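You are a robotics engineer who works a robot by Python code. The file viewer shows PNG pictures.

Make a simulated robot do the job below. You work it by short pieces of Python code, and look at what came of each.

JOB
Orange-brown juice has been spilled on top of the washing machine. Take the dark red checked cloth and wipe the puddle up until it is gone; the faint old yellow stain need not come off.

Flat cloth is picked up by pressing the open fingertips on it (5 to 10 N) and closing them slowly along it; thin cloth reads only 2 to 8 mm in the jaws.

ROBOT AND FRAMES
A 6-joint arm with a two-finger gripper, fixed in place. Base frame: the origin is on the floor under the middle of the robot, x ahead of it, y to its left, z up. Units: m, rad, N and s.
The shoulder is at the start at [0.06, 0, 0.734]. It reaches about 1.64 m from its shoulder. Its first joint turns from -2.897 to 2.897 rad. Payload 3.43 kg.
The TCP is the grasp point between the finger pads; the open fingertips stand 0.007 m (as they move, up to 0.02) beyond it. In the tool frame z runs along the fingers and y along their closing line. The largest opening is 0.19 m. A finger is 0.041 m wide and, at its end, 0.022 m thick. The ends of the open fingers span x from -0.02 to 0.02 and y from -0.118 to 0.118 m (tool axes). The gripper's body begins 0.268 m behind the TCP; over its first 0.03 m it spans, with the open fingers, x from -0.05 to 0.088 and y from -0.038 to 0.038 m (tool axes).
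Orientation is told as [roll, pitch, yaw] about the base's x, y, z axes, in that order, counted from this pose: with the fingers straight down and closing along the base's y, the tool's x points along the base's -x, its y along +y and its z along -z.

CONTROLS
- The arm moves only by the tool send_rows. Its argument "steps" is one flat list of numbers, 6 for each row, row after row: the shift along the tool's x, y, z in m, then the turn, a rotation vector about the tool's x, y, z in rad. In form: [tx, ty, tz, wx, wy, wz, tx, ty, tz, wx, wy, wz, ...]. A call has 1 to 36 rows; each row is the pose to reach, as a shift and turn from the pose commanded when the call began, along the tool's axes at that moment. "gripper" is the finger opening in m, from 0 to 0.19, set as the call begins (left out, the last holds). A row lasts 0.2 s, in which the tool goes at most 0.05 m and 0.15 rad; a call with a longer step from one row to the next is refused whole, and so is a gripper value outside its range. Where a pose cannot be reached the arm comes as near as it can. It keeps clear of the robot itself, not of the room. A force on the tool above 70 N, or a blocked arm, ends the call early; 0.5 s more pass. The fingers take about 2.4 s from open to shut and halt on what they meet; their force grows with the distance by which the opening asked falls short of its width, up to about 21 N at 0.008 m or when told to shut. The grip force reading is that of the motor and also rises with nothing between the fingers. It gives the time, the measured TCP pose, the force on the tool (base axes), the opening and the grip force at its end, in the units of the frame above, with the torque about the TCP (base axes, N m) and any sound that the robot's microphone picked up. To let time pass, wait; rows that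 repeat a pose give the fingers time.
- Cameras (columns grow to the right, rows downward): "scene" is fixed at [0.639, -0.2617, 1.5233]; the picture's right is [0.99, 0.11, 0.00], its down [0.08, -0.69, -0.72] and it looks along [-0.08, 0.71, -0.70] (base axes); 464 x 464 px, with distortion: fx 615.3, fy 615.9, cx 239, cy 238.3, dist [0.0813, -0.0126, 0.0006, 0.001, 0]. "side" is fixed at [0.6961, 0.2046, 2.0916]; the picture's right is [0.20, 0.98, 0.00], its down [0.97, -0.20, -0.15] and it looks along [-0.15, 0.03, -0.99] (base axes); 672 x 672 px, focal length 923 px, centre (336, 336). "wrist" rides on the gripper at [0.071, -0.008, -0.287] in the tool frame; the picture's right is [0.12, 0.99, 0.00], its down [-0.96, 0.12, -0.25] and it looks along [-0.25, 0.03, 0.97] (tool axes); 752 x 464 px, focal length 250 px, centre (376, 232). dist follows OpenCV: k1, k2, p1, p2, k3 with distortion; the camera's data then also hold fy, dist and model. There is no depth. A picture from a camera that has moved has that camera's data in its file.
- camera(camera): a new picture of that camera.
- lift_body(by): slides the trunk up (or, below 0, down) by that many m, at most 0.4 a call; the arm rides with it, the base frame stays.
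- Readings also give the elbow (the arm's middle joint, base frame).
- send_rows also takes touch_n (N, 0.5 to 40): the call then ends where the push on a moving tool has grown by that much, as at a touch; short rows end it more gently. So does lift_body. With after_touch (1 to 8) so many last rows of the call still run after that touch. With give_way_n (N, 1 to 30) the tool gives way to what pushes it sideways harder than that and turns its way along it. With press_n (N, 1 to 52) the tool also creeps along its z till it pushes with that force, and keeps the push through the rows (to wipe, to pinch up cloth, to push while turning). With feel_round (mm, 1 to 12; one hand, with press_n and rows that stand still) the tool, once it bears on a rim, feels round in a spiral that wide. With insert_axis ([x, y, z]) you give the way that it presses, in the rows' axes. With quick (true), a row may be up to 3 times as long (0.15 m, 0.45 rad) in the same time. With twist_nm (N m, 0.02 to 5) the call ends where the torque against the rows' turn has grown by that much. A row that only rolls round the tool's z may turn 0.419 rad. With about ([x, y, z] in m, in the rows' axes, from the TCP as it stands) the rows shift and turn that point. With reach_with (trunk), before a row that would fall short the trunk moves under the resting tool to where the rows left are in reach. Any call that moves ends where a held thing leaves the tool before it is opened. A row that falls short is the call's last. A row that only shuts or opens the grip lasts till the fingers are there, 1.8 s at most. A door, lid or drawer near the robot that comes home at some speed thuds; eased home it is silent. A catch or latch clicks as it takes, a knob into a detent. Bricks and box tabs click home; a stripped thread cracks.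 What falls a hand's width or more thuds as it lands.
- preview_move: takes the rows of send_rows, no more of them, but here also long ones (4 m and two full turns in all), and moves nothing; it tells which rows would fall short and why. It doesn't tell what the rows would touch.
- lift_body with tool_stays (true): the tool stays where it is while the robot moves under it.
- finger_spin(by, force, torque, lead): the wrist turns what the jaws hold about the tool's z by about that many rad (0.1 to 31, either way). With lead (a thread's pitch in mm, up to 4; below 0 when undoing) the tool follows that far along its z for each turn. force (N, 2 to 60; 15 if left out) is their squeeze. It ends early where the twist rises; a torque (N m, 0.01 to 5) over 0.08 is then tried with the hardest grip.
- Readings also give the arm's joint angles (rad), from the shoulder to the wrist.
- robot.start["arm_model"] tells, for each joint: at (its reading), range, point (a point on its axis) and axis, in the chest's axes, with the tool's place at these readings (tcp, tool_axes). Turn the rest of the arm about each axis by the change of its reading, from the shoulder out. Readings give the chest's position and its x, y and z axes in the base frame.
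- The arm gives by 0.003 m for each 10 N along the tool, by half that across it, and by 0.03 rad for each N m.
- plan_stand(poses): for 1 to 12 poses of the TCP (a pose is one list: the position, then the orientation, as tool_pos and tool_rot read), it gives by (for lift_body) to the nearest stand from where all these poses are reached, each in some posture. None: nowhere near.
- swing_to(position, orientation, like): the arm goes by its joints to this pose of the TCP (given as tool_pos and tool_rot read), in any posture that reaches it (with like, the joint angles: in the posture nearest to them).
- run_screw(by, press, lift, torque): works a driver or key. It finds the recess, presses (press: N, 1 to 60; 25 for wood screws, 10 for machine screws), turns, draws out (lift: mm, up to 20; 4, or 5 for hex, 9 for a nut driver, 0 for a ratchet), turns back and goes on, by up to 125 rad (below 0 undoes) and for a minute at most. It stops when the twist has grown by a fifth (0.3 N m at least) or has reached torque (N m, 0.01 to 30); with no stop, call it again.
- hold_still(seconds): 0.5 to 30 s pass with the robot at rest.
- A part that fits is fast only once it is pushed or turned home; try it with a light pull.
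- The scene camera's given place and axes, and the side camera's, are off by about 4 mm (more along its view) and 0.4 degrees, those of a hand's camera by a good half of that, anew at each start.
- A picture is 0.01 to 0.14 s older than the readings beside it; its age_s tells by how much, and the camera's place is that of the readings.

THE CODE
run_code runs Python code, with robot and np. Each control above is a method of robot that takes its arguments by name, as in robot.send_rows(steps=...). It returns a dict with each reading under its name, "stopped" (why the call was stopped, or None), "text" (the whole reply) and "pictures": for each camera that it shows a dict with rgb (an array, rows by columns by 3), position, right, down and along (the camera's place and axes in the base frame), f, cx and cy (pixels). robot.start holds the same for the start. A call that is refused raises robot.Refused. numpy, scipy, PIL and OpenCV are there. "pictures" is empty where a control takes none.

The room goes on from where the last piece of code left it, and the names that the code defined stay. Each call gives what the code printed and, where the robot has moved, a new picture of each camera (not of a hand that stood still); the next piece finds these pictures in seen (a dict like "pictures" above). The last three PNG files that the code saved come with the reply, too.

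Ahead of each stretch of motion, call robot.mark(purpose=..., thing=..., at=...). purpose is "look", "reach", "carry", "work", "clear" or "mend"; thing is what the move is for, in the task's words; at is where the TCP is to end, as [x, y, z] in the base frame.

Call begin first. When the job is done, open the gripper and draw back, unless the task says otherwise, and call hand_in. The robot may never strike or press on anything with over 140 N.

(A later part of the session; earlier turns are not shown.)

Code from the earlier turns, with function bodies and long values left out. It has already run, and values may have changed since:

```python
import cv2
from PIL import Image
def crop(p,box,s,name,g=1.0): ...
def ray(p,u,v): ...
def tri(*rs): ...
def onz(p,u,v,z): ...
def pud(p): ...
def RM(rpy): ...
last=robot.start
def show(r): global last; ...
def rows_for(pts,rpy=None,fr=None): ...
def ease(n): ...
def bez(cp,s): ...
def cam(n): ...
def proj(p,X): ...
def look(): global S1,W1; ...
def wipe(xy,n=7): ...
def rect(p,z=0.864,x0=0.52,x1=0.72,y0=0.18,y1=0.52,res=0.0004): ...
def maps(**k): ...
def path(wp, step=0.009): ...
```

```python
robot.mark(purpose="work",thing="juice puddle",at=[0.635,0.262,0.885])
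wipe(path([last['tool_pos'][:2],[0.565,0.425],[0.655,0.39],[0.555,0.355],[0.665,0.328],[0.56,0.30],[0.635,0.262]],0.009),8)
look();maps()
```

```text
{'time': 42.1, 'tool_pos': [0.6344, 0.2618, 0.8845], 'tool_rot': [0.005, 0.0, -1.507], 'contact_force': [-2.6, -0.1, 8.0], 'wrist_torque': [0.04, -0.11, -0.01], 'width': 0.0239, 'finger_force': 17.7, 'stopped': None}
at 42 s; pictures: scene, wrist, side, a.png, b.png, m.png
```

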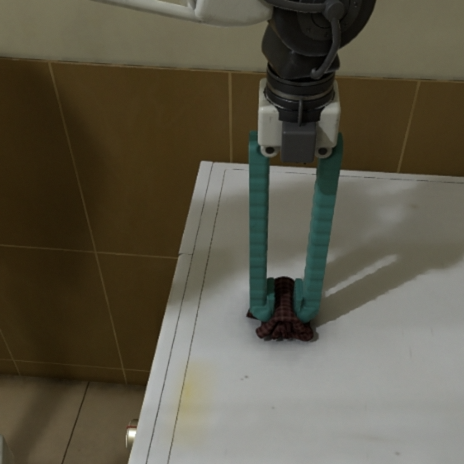

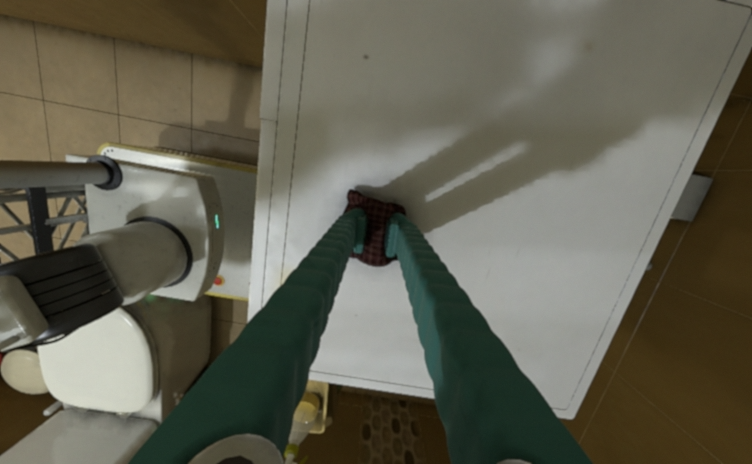

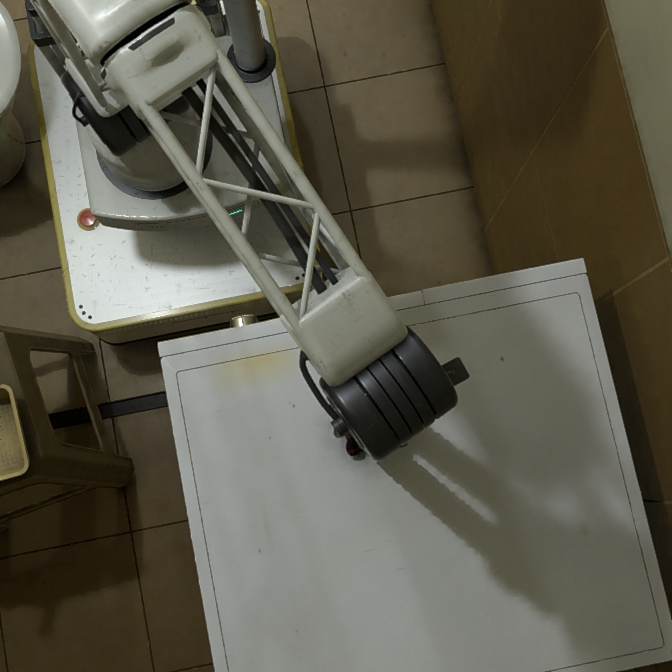

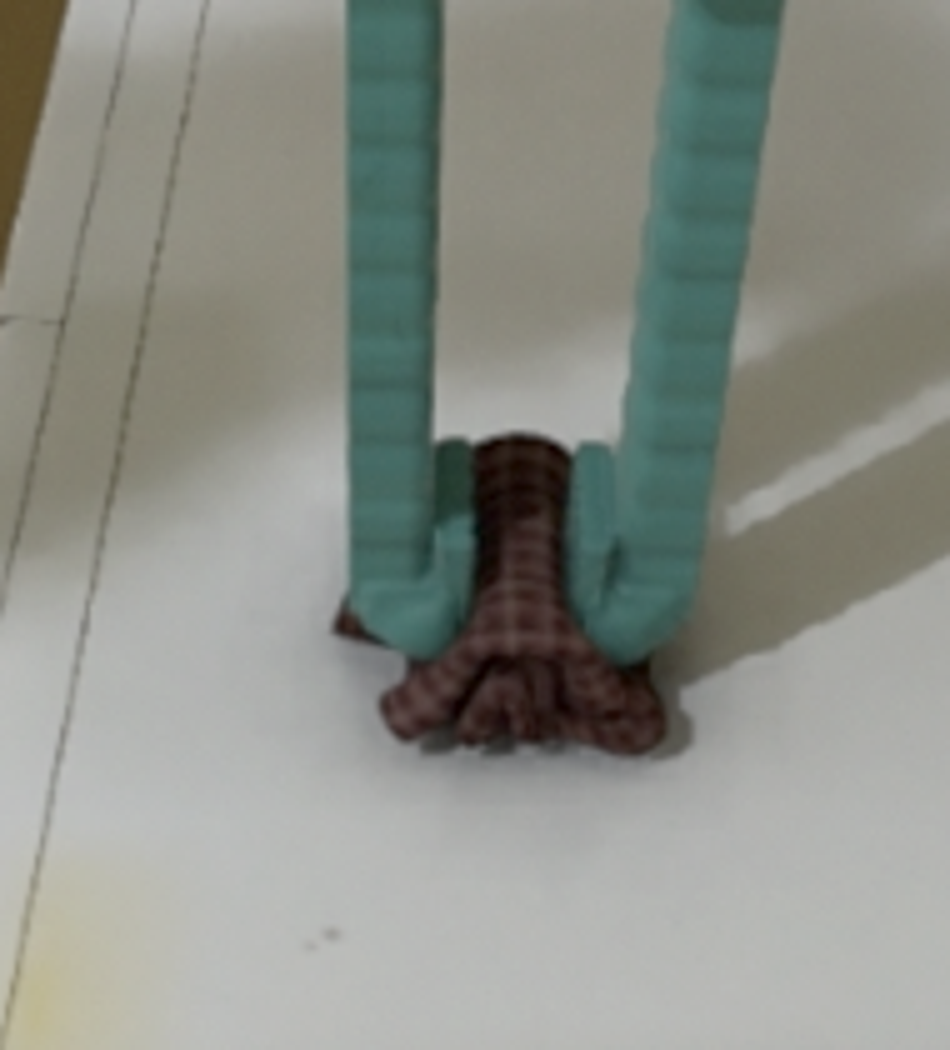

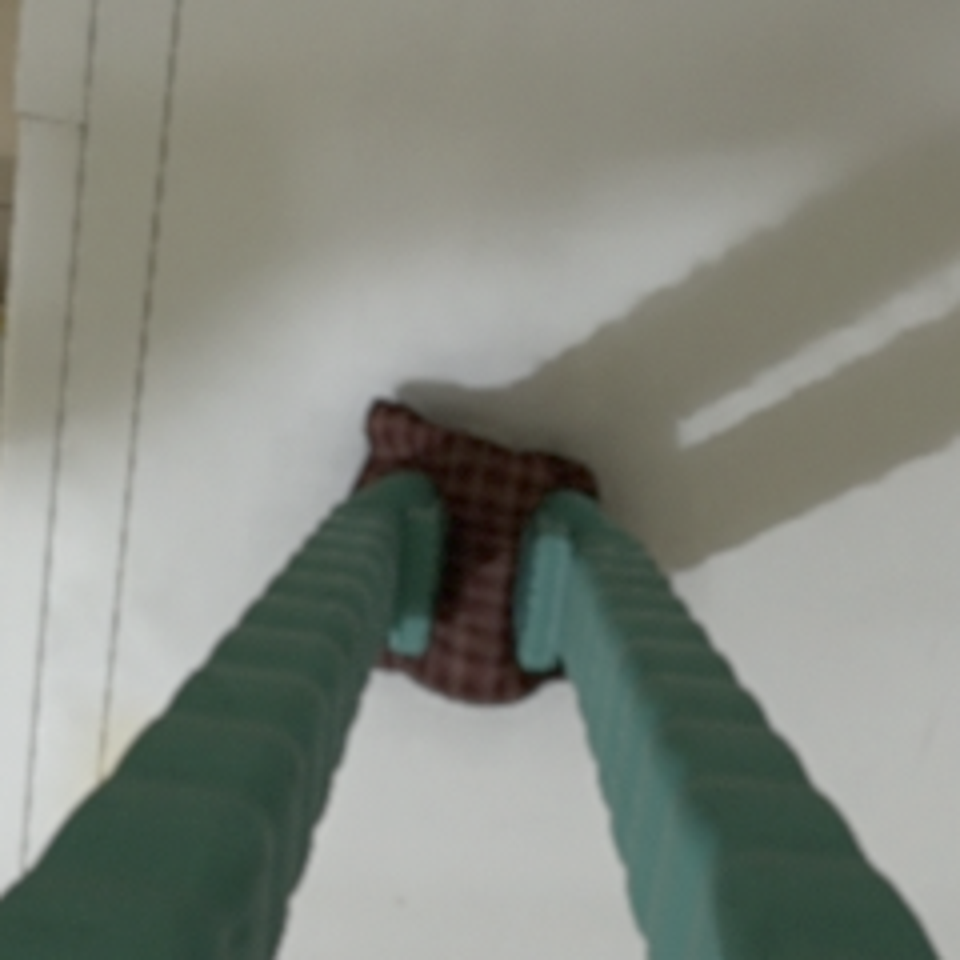

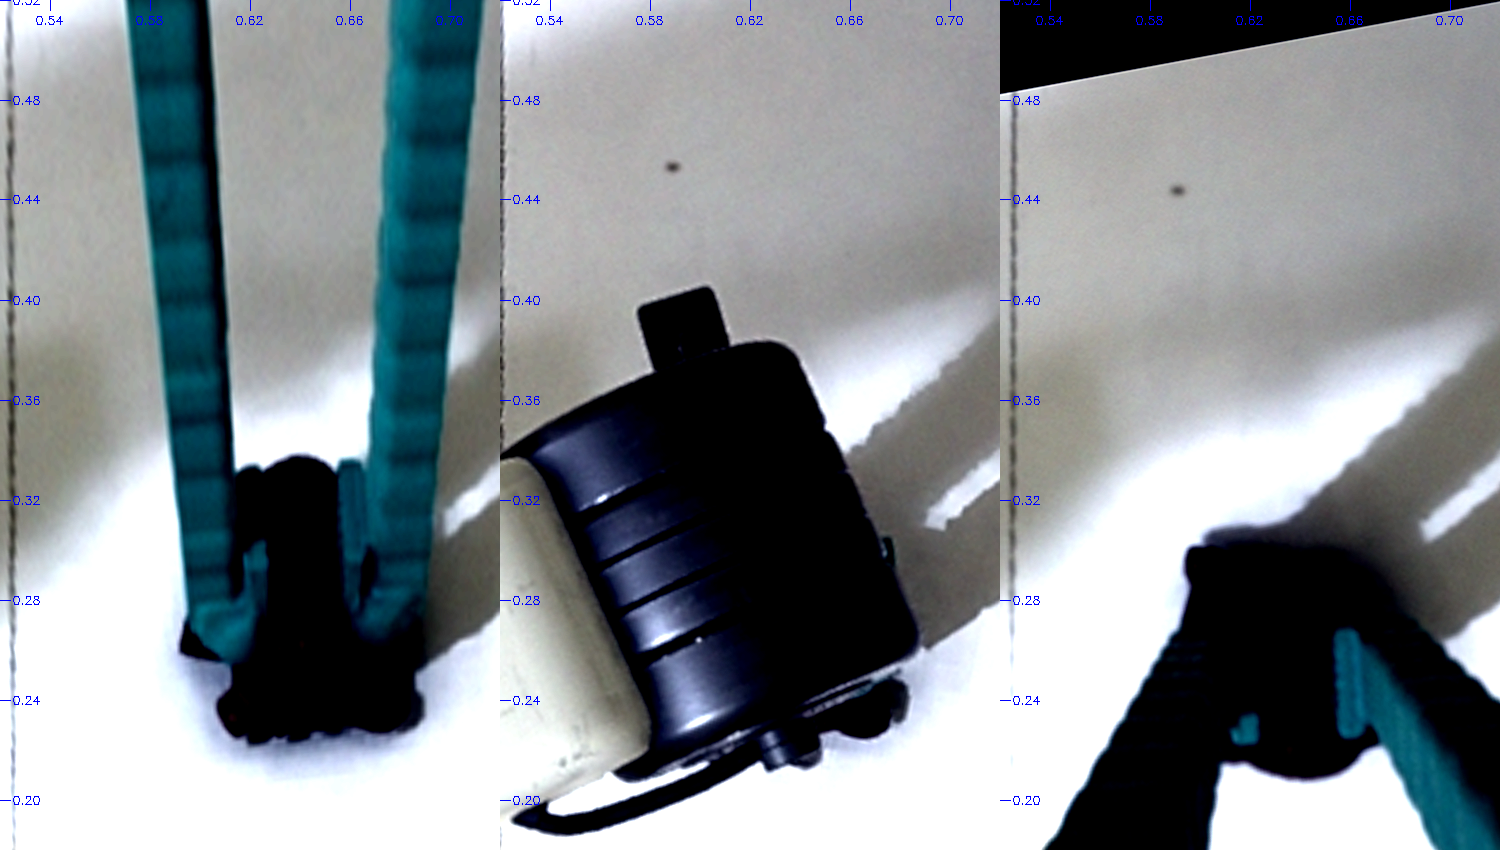

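```python
robot.mark(purpose="carry",thing="dark red checked cloth",at=[0.763,0.147,0.89])
p0=np.array(last['tool_pos'])
pts=bez([p0,p0+[0,0,0.08],[0.763,0.147,0.97],[0.763,0.147,0.897]],ease(14))
show(robot.send_rows(steps=rows_for(pts)))
look();maps()
```

```text
{'time': 45.3, 'tool_pos': [0.7641, 0.1491, 0.8955], 'tool_rot': [0.004, -0.001, -1.509], 'contact_force': [-0.7, -0.1, -0.4], 'wrist_torque': [0.0, -0.04, -0.03], 'width': 0.0239, 'finger_force': 18.7, 'stopped': None}
at 45 s; pictures: scene, wrist, side, a.png, b.png, m.png
```

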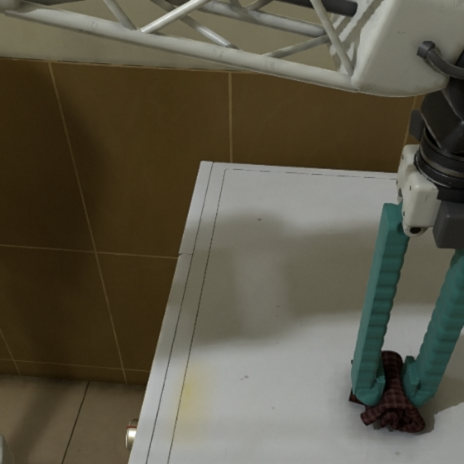

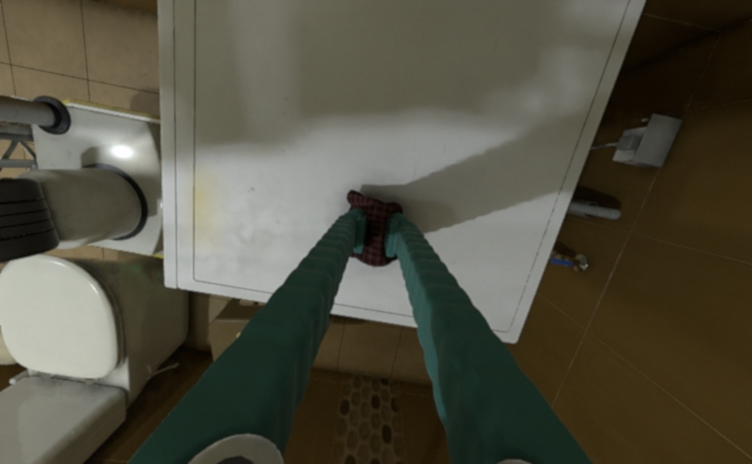

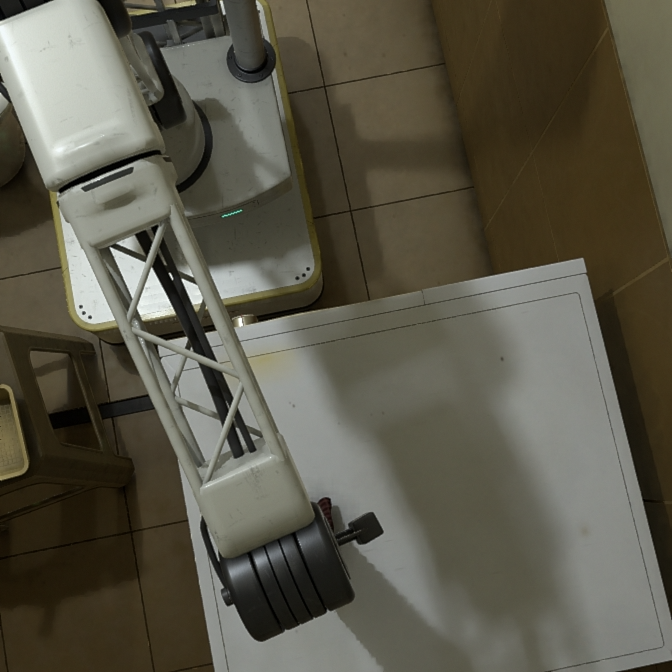

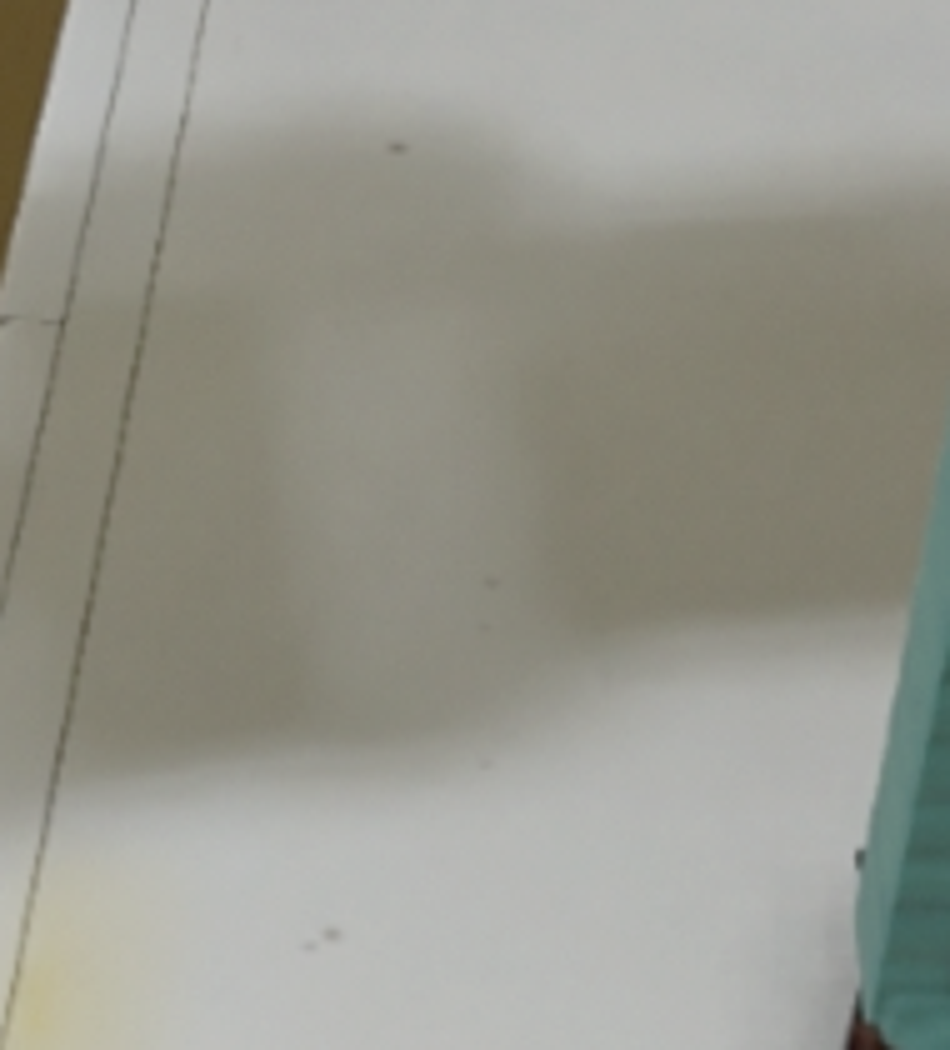

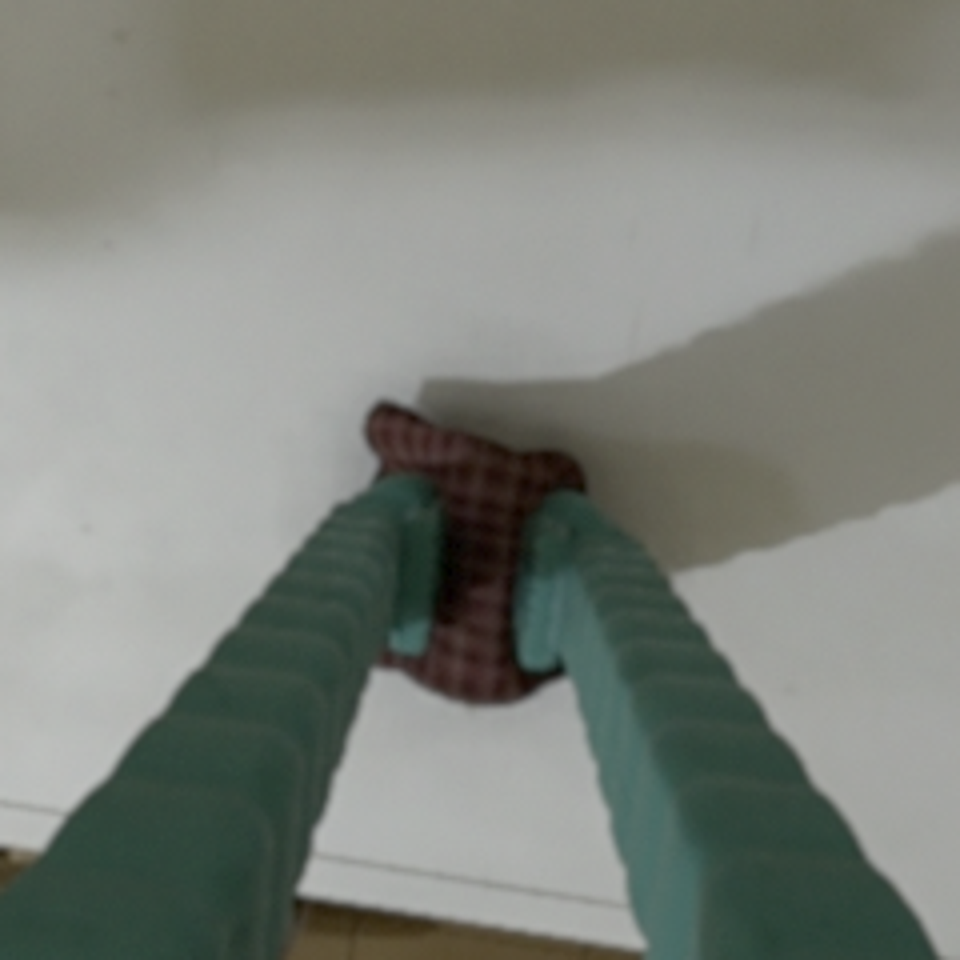

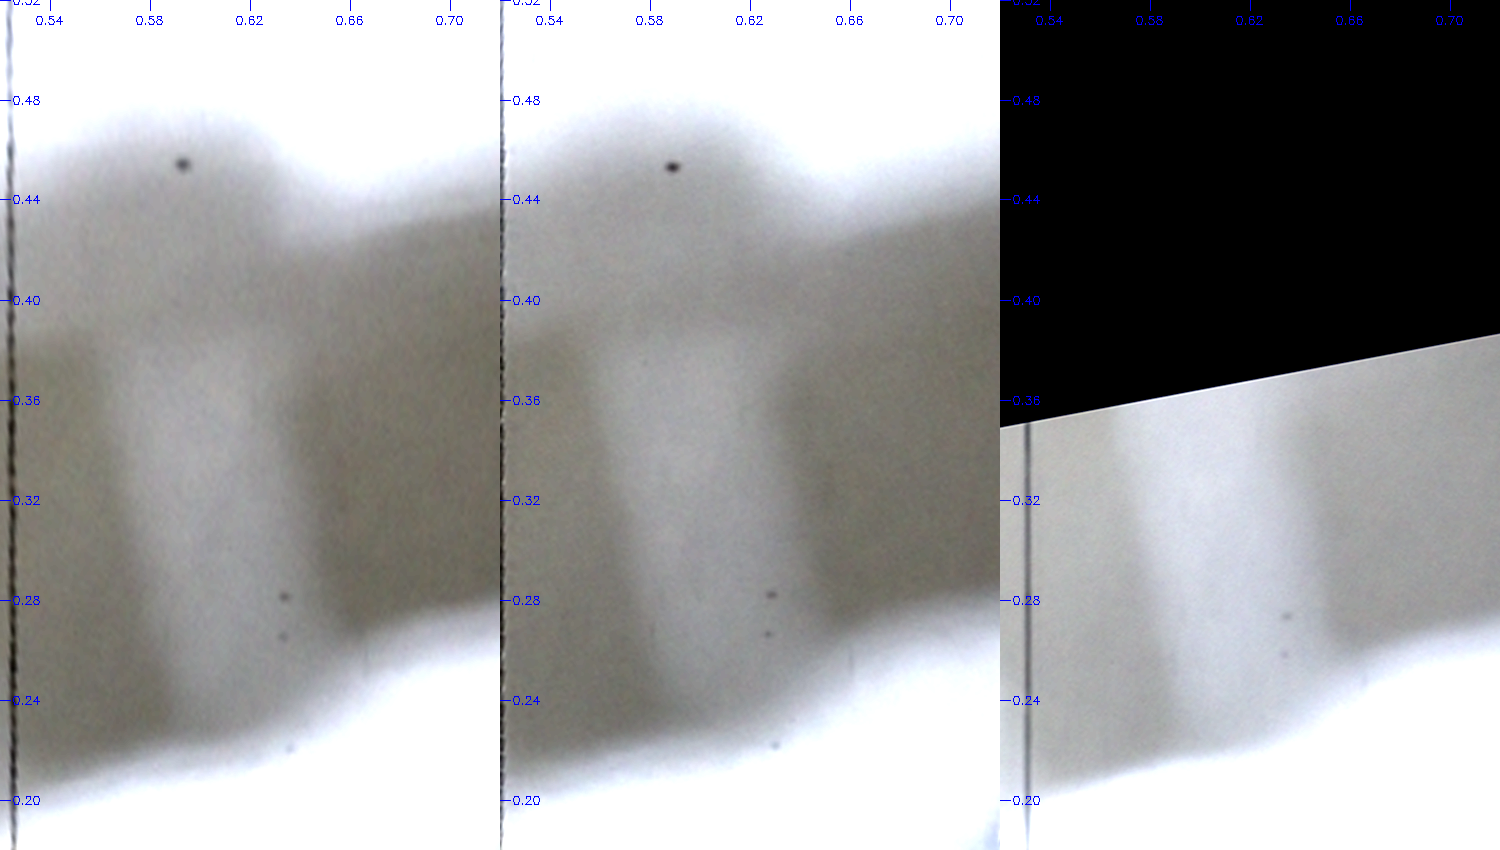

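```python
show(robot.send_rows(steps=rows_for([[0.7635,0.148,0.893],[0.7635,0.148,0.891]])))
robot.mark(purpose="clear",thing="dark red checked cloth",at=[0.70,0.14,1.08])
show(robot.send_rows(steps=[0.]*6,gripper=0.07))
p0=np.array(last['tool_pos'])
show(robot.send_rows(steps=rows_for(bez([p0,p0+[0,0,0.12],[0.70,0.14,1.08]],ease(10))),gripper=0.10))
maps();crop(cam('scene'),(284,300,464,464),5,'a.png',0.6)
```

```text
{'time': 46.2, 'tool_pos': [0.7653, 0.1457, 0.8901], 'tool_rot': [0.003, -0.001, -1.509], 'contact_force': [0.0, 0.3, 0.9], 'wrist_torque': [0.03, -0.07, -0.06], 'width': 0.0239, 'finger_force': 18.8, 'stopped': None}
{'time': 47.3, 'tool_pos': [0.7652, 0.1459, 0.89], 'tool_rot': [0.006, -0.001, -1.511], 'contact_force': [0.3, 0.6, 0.0], 'wrist_torque': [-0.04, 0.0, -0.02], 'width': 0.07, 'finger_force': 0.1, 'stopped': None}
{'time': 49.8, 'tool_pos': [0.6988, 0.1412, 1.0802], 'tool_rot': [0.007, -0.003, -1.511], 'contact_force': [0.1, -0.2, -0.2], 'wrist_torque': [0.02, 0.03, 0.02], 'width': 0.0999, 'finger_force': 0.1, 'stopped': None}
at 50 s; pictures: scene, wrist, side, m.png, a.png
```

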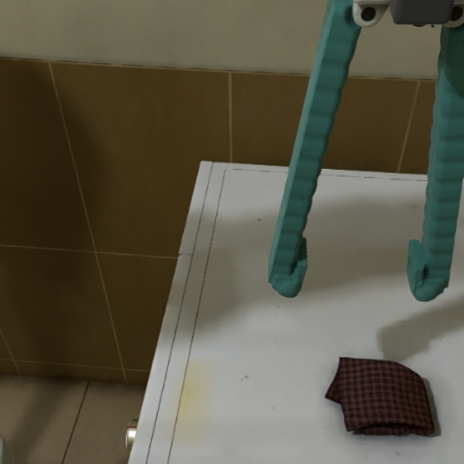

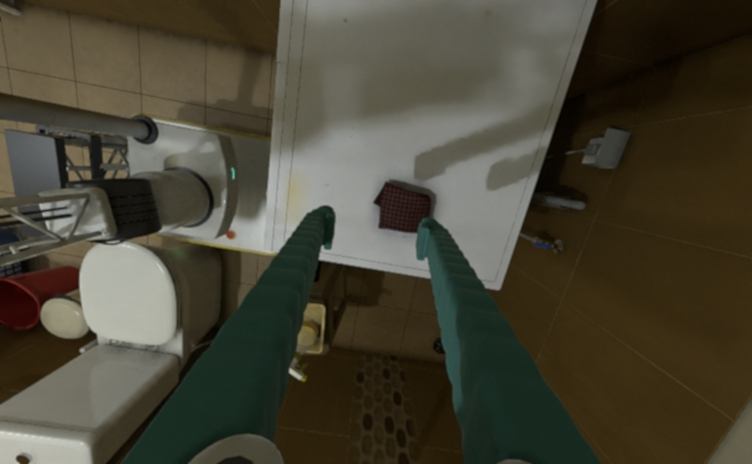

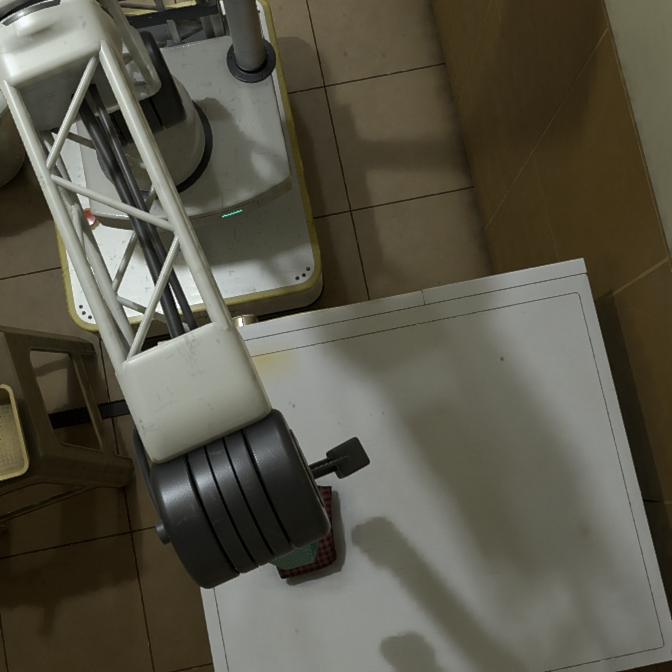

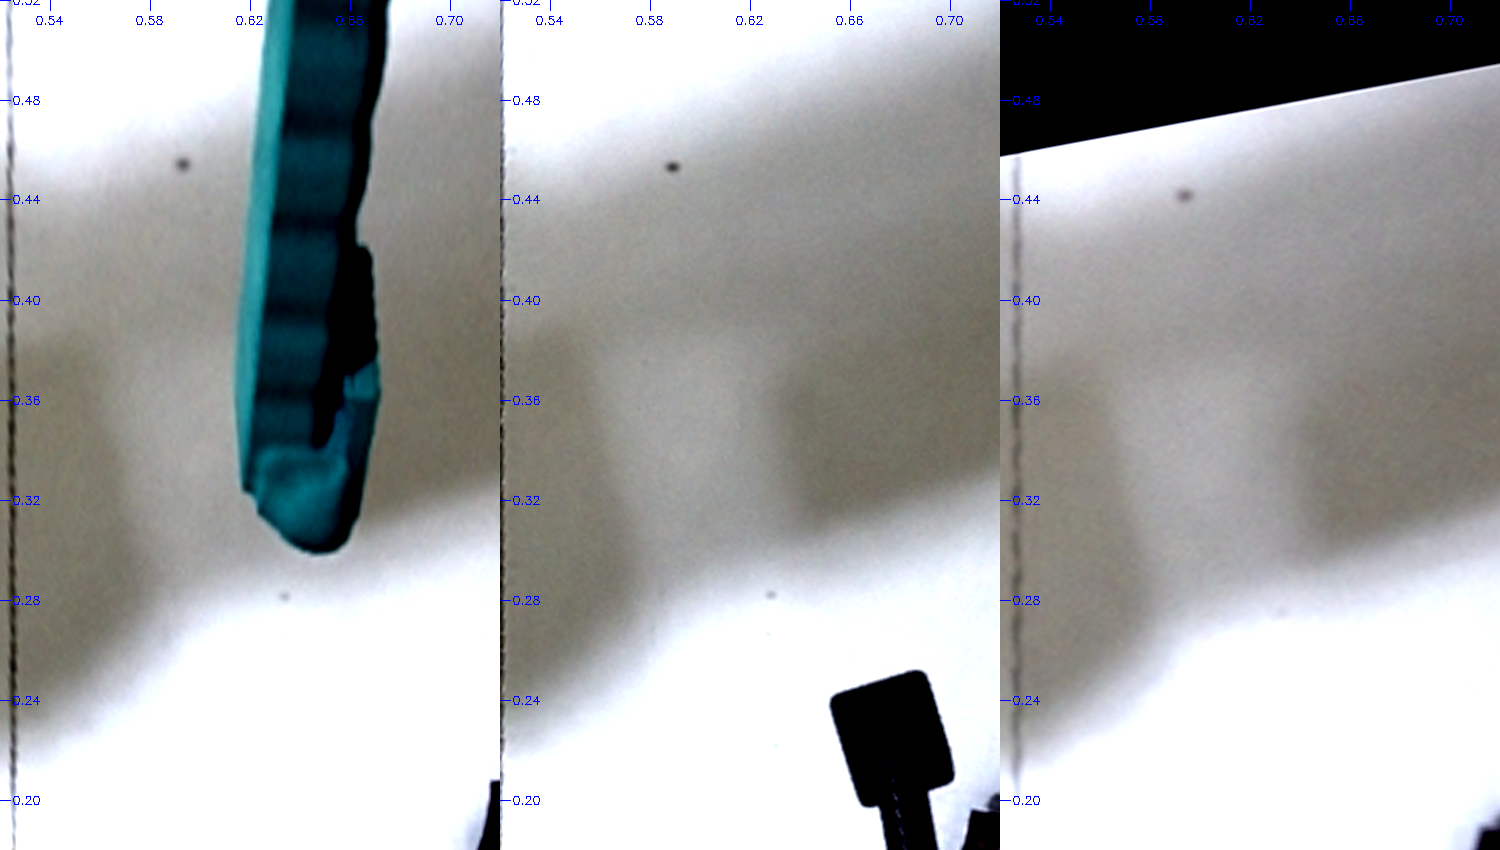

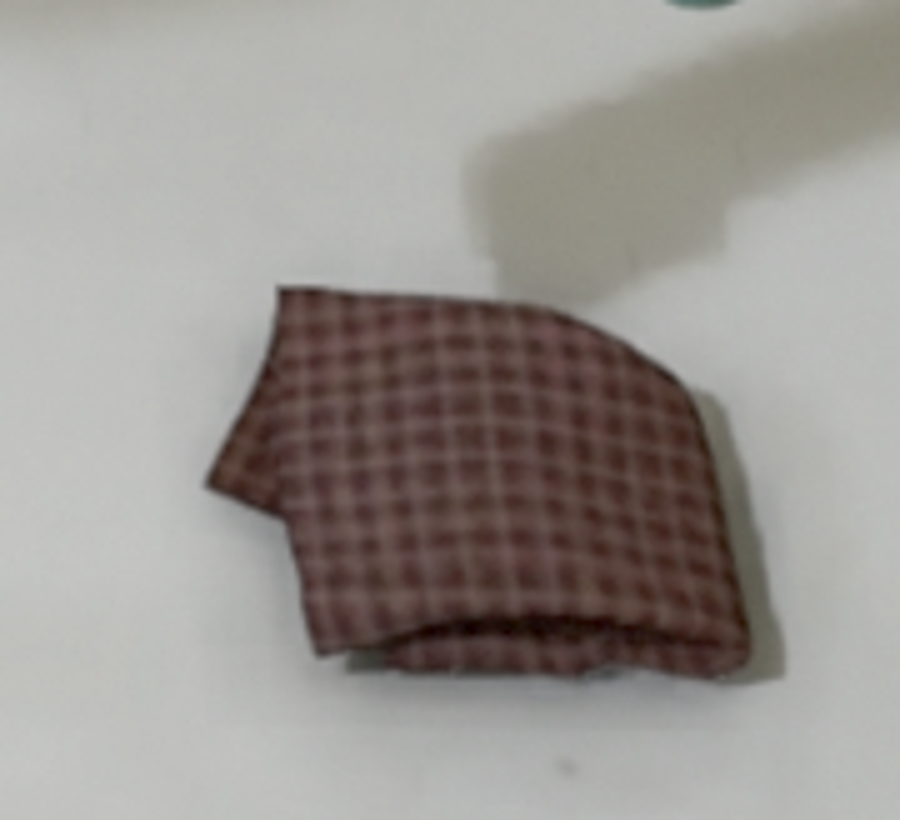

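Request:
hand_in()

```text
Handed in.
```

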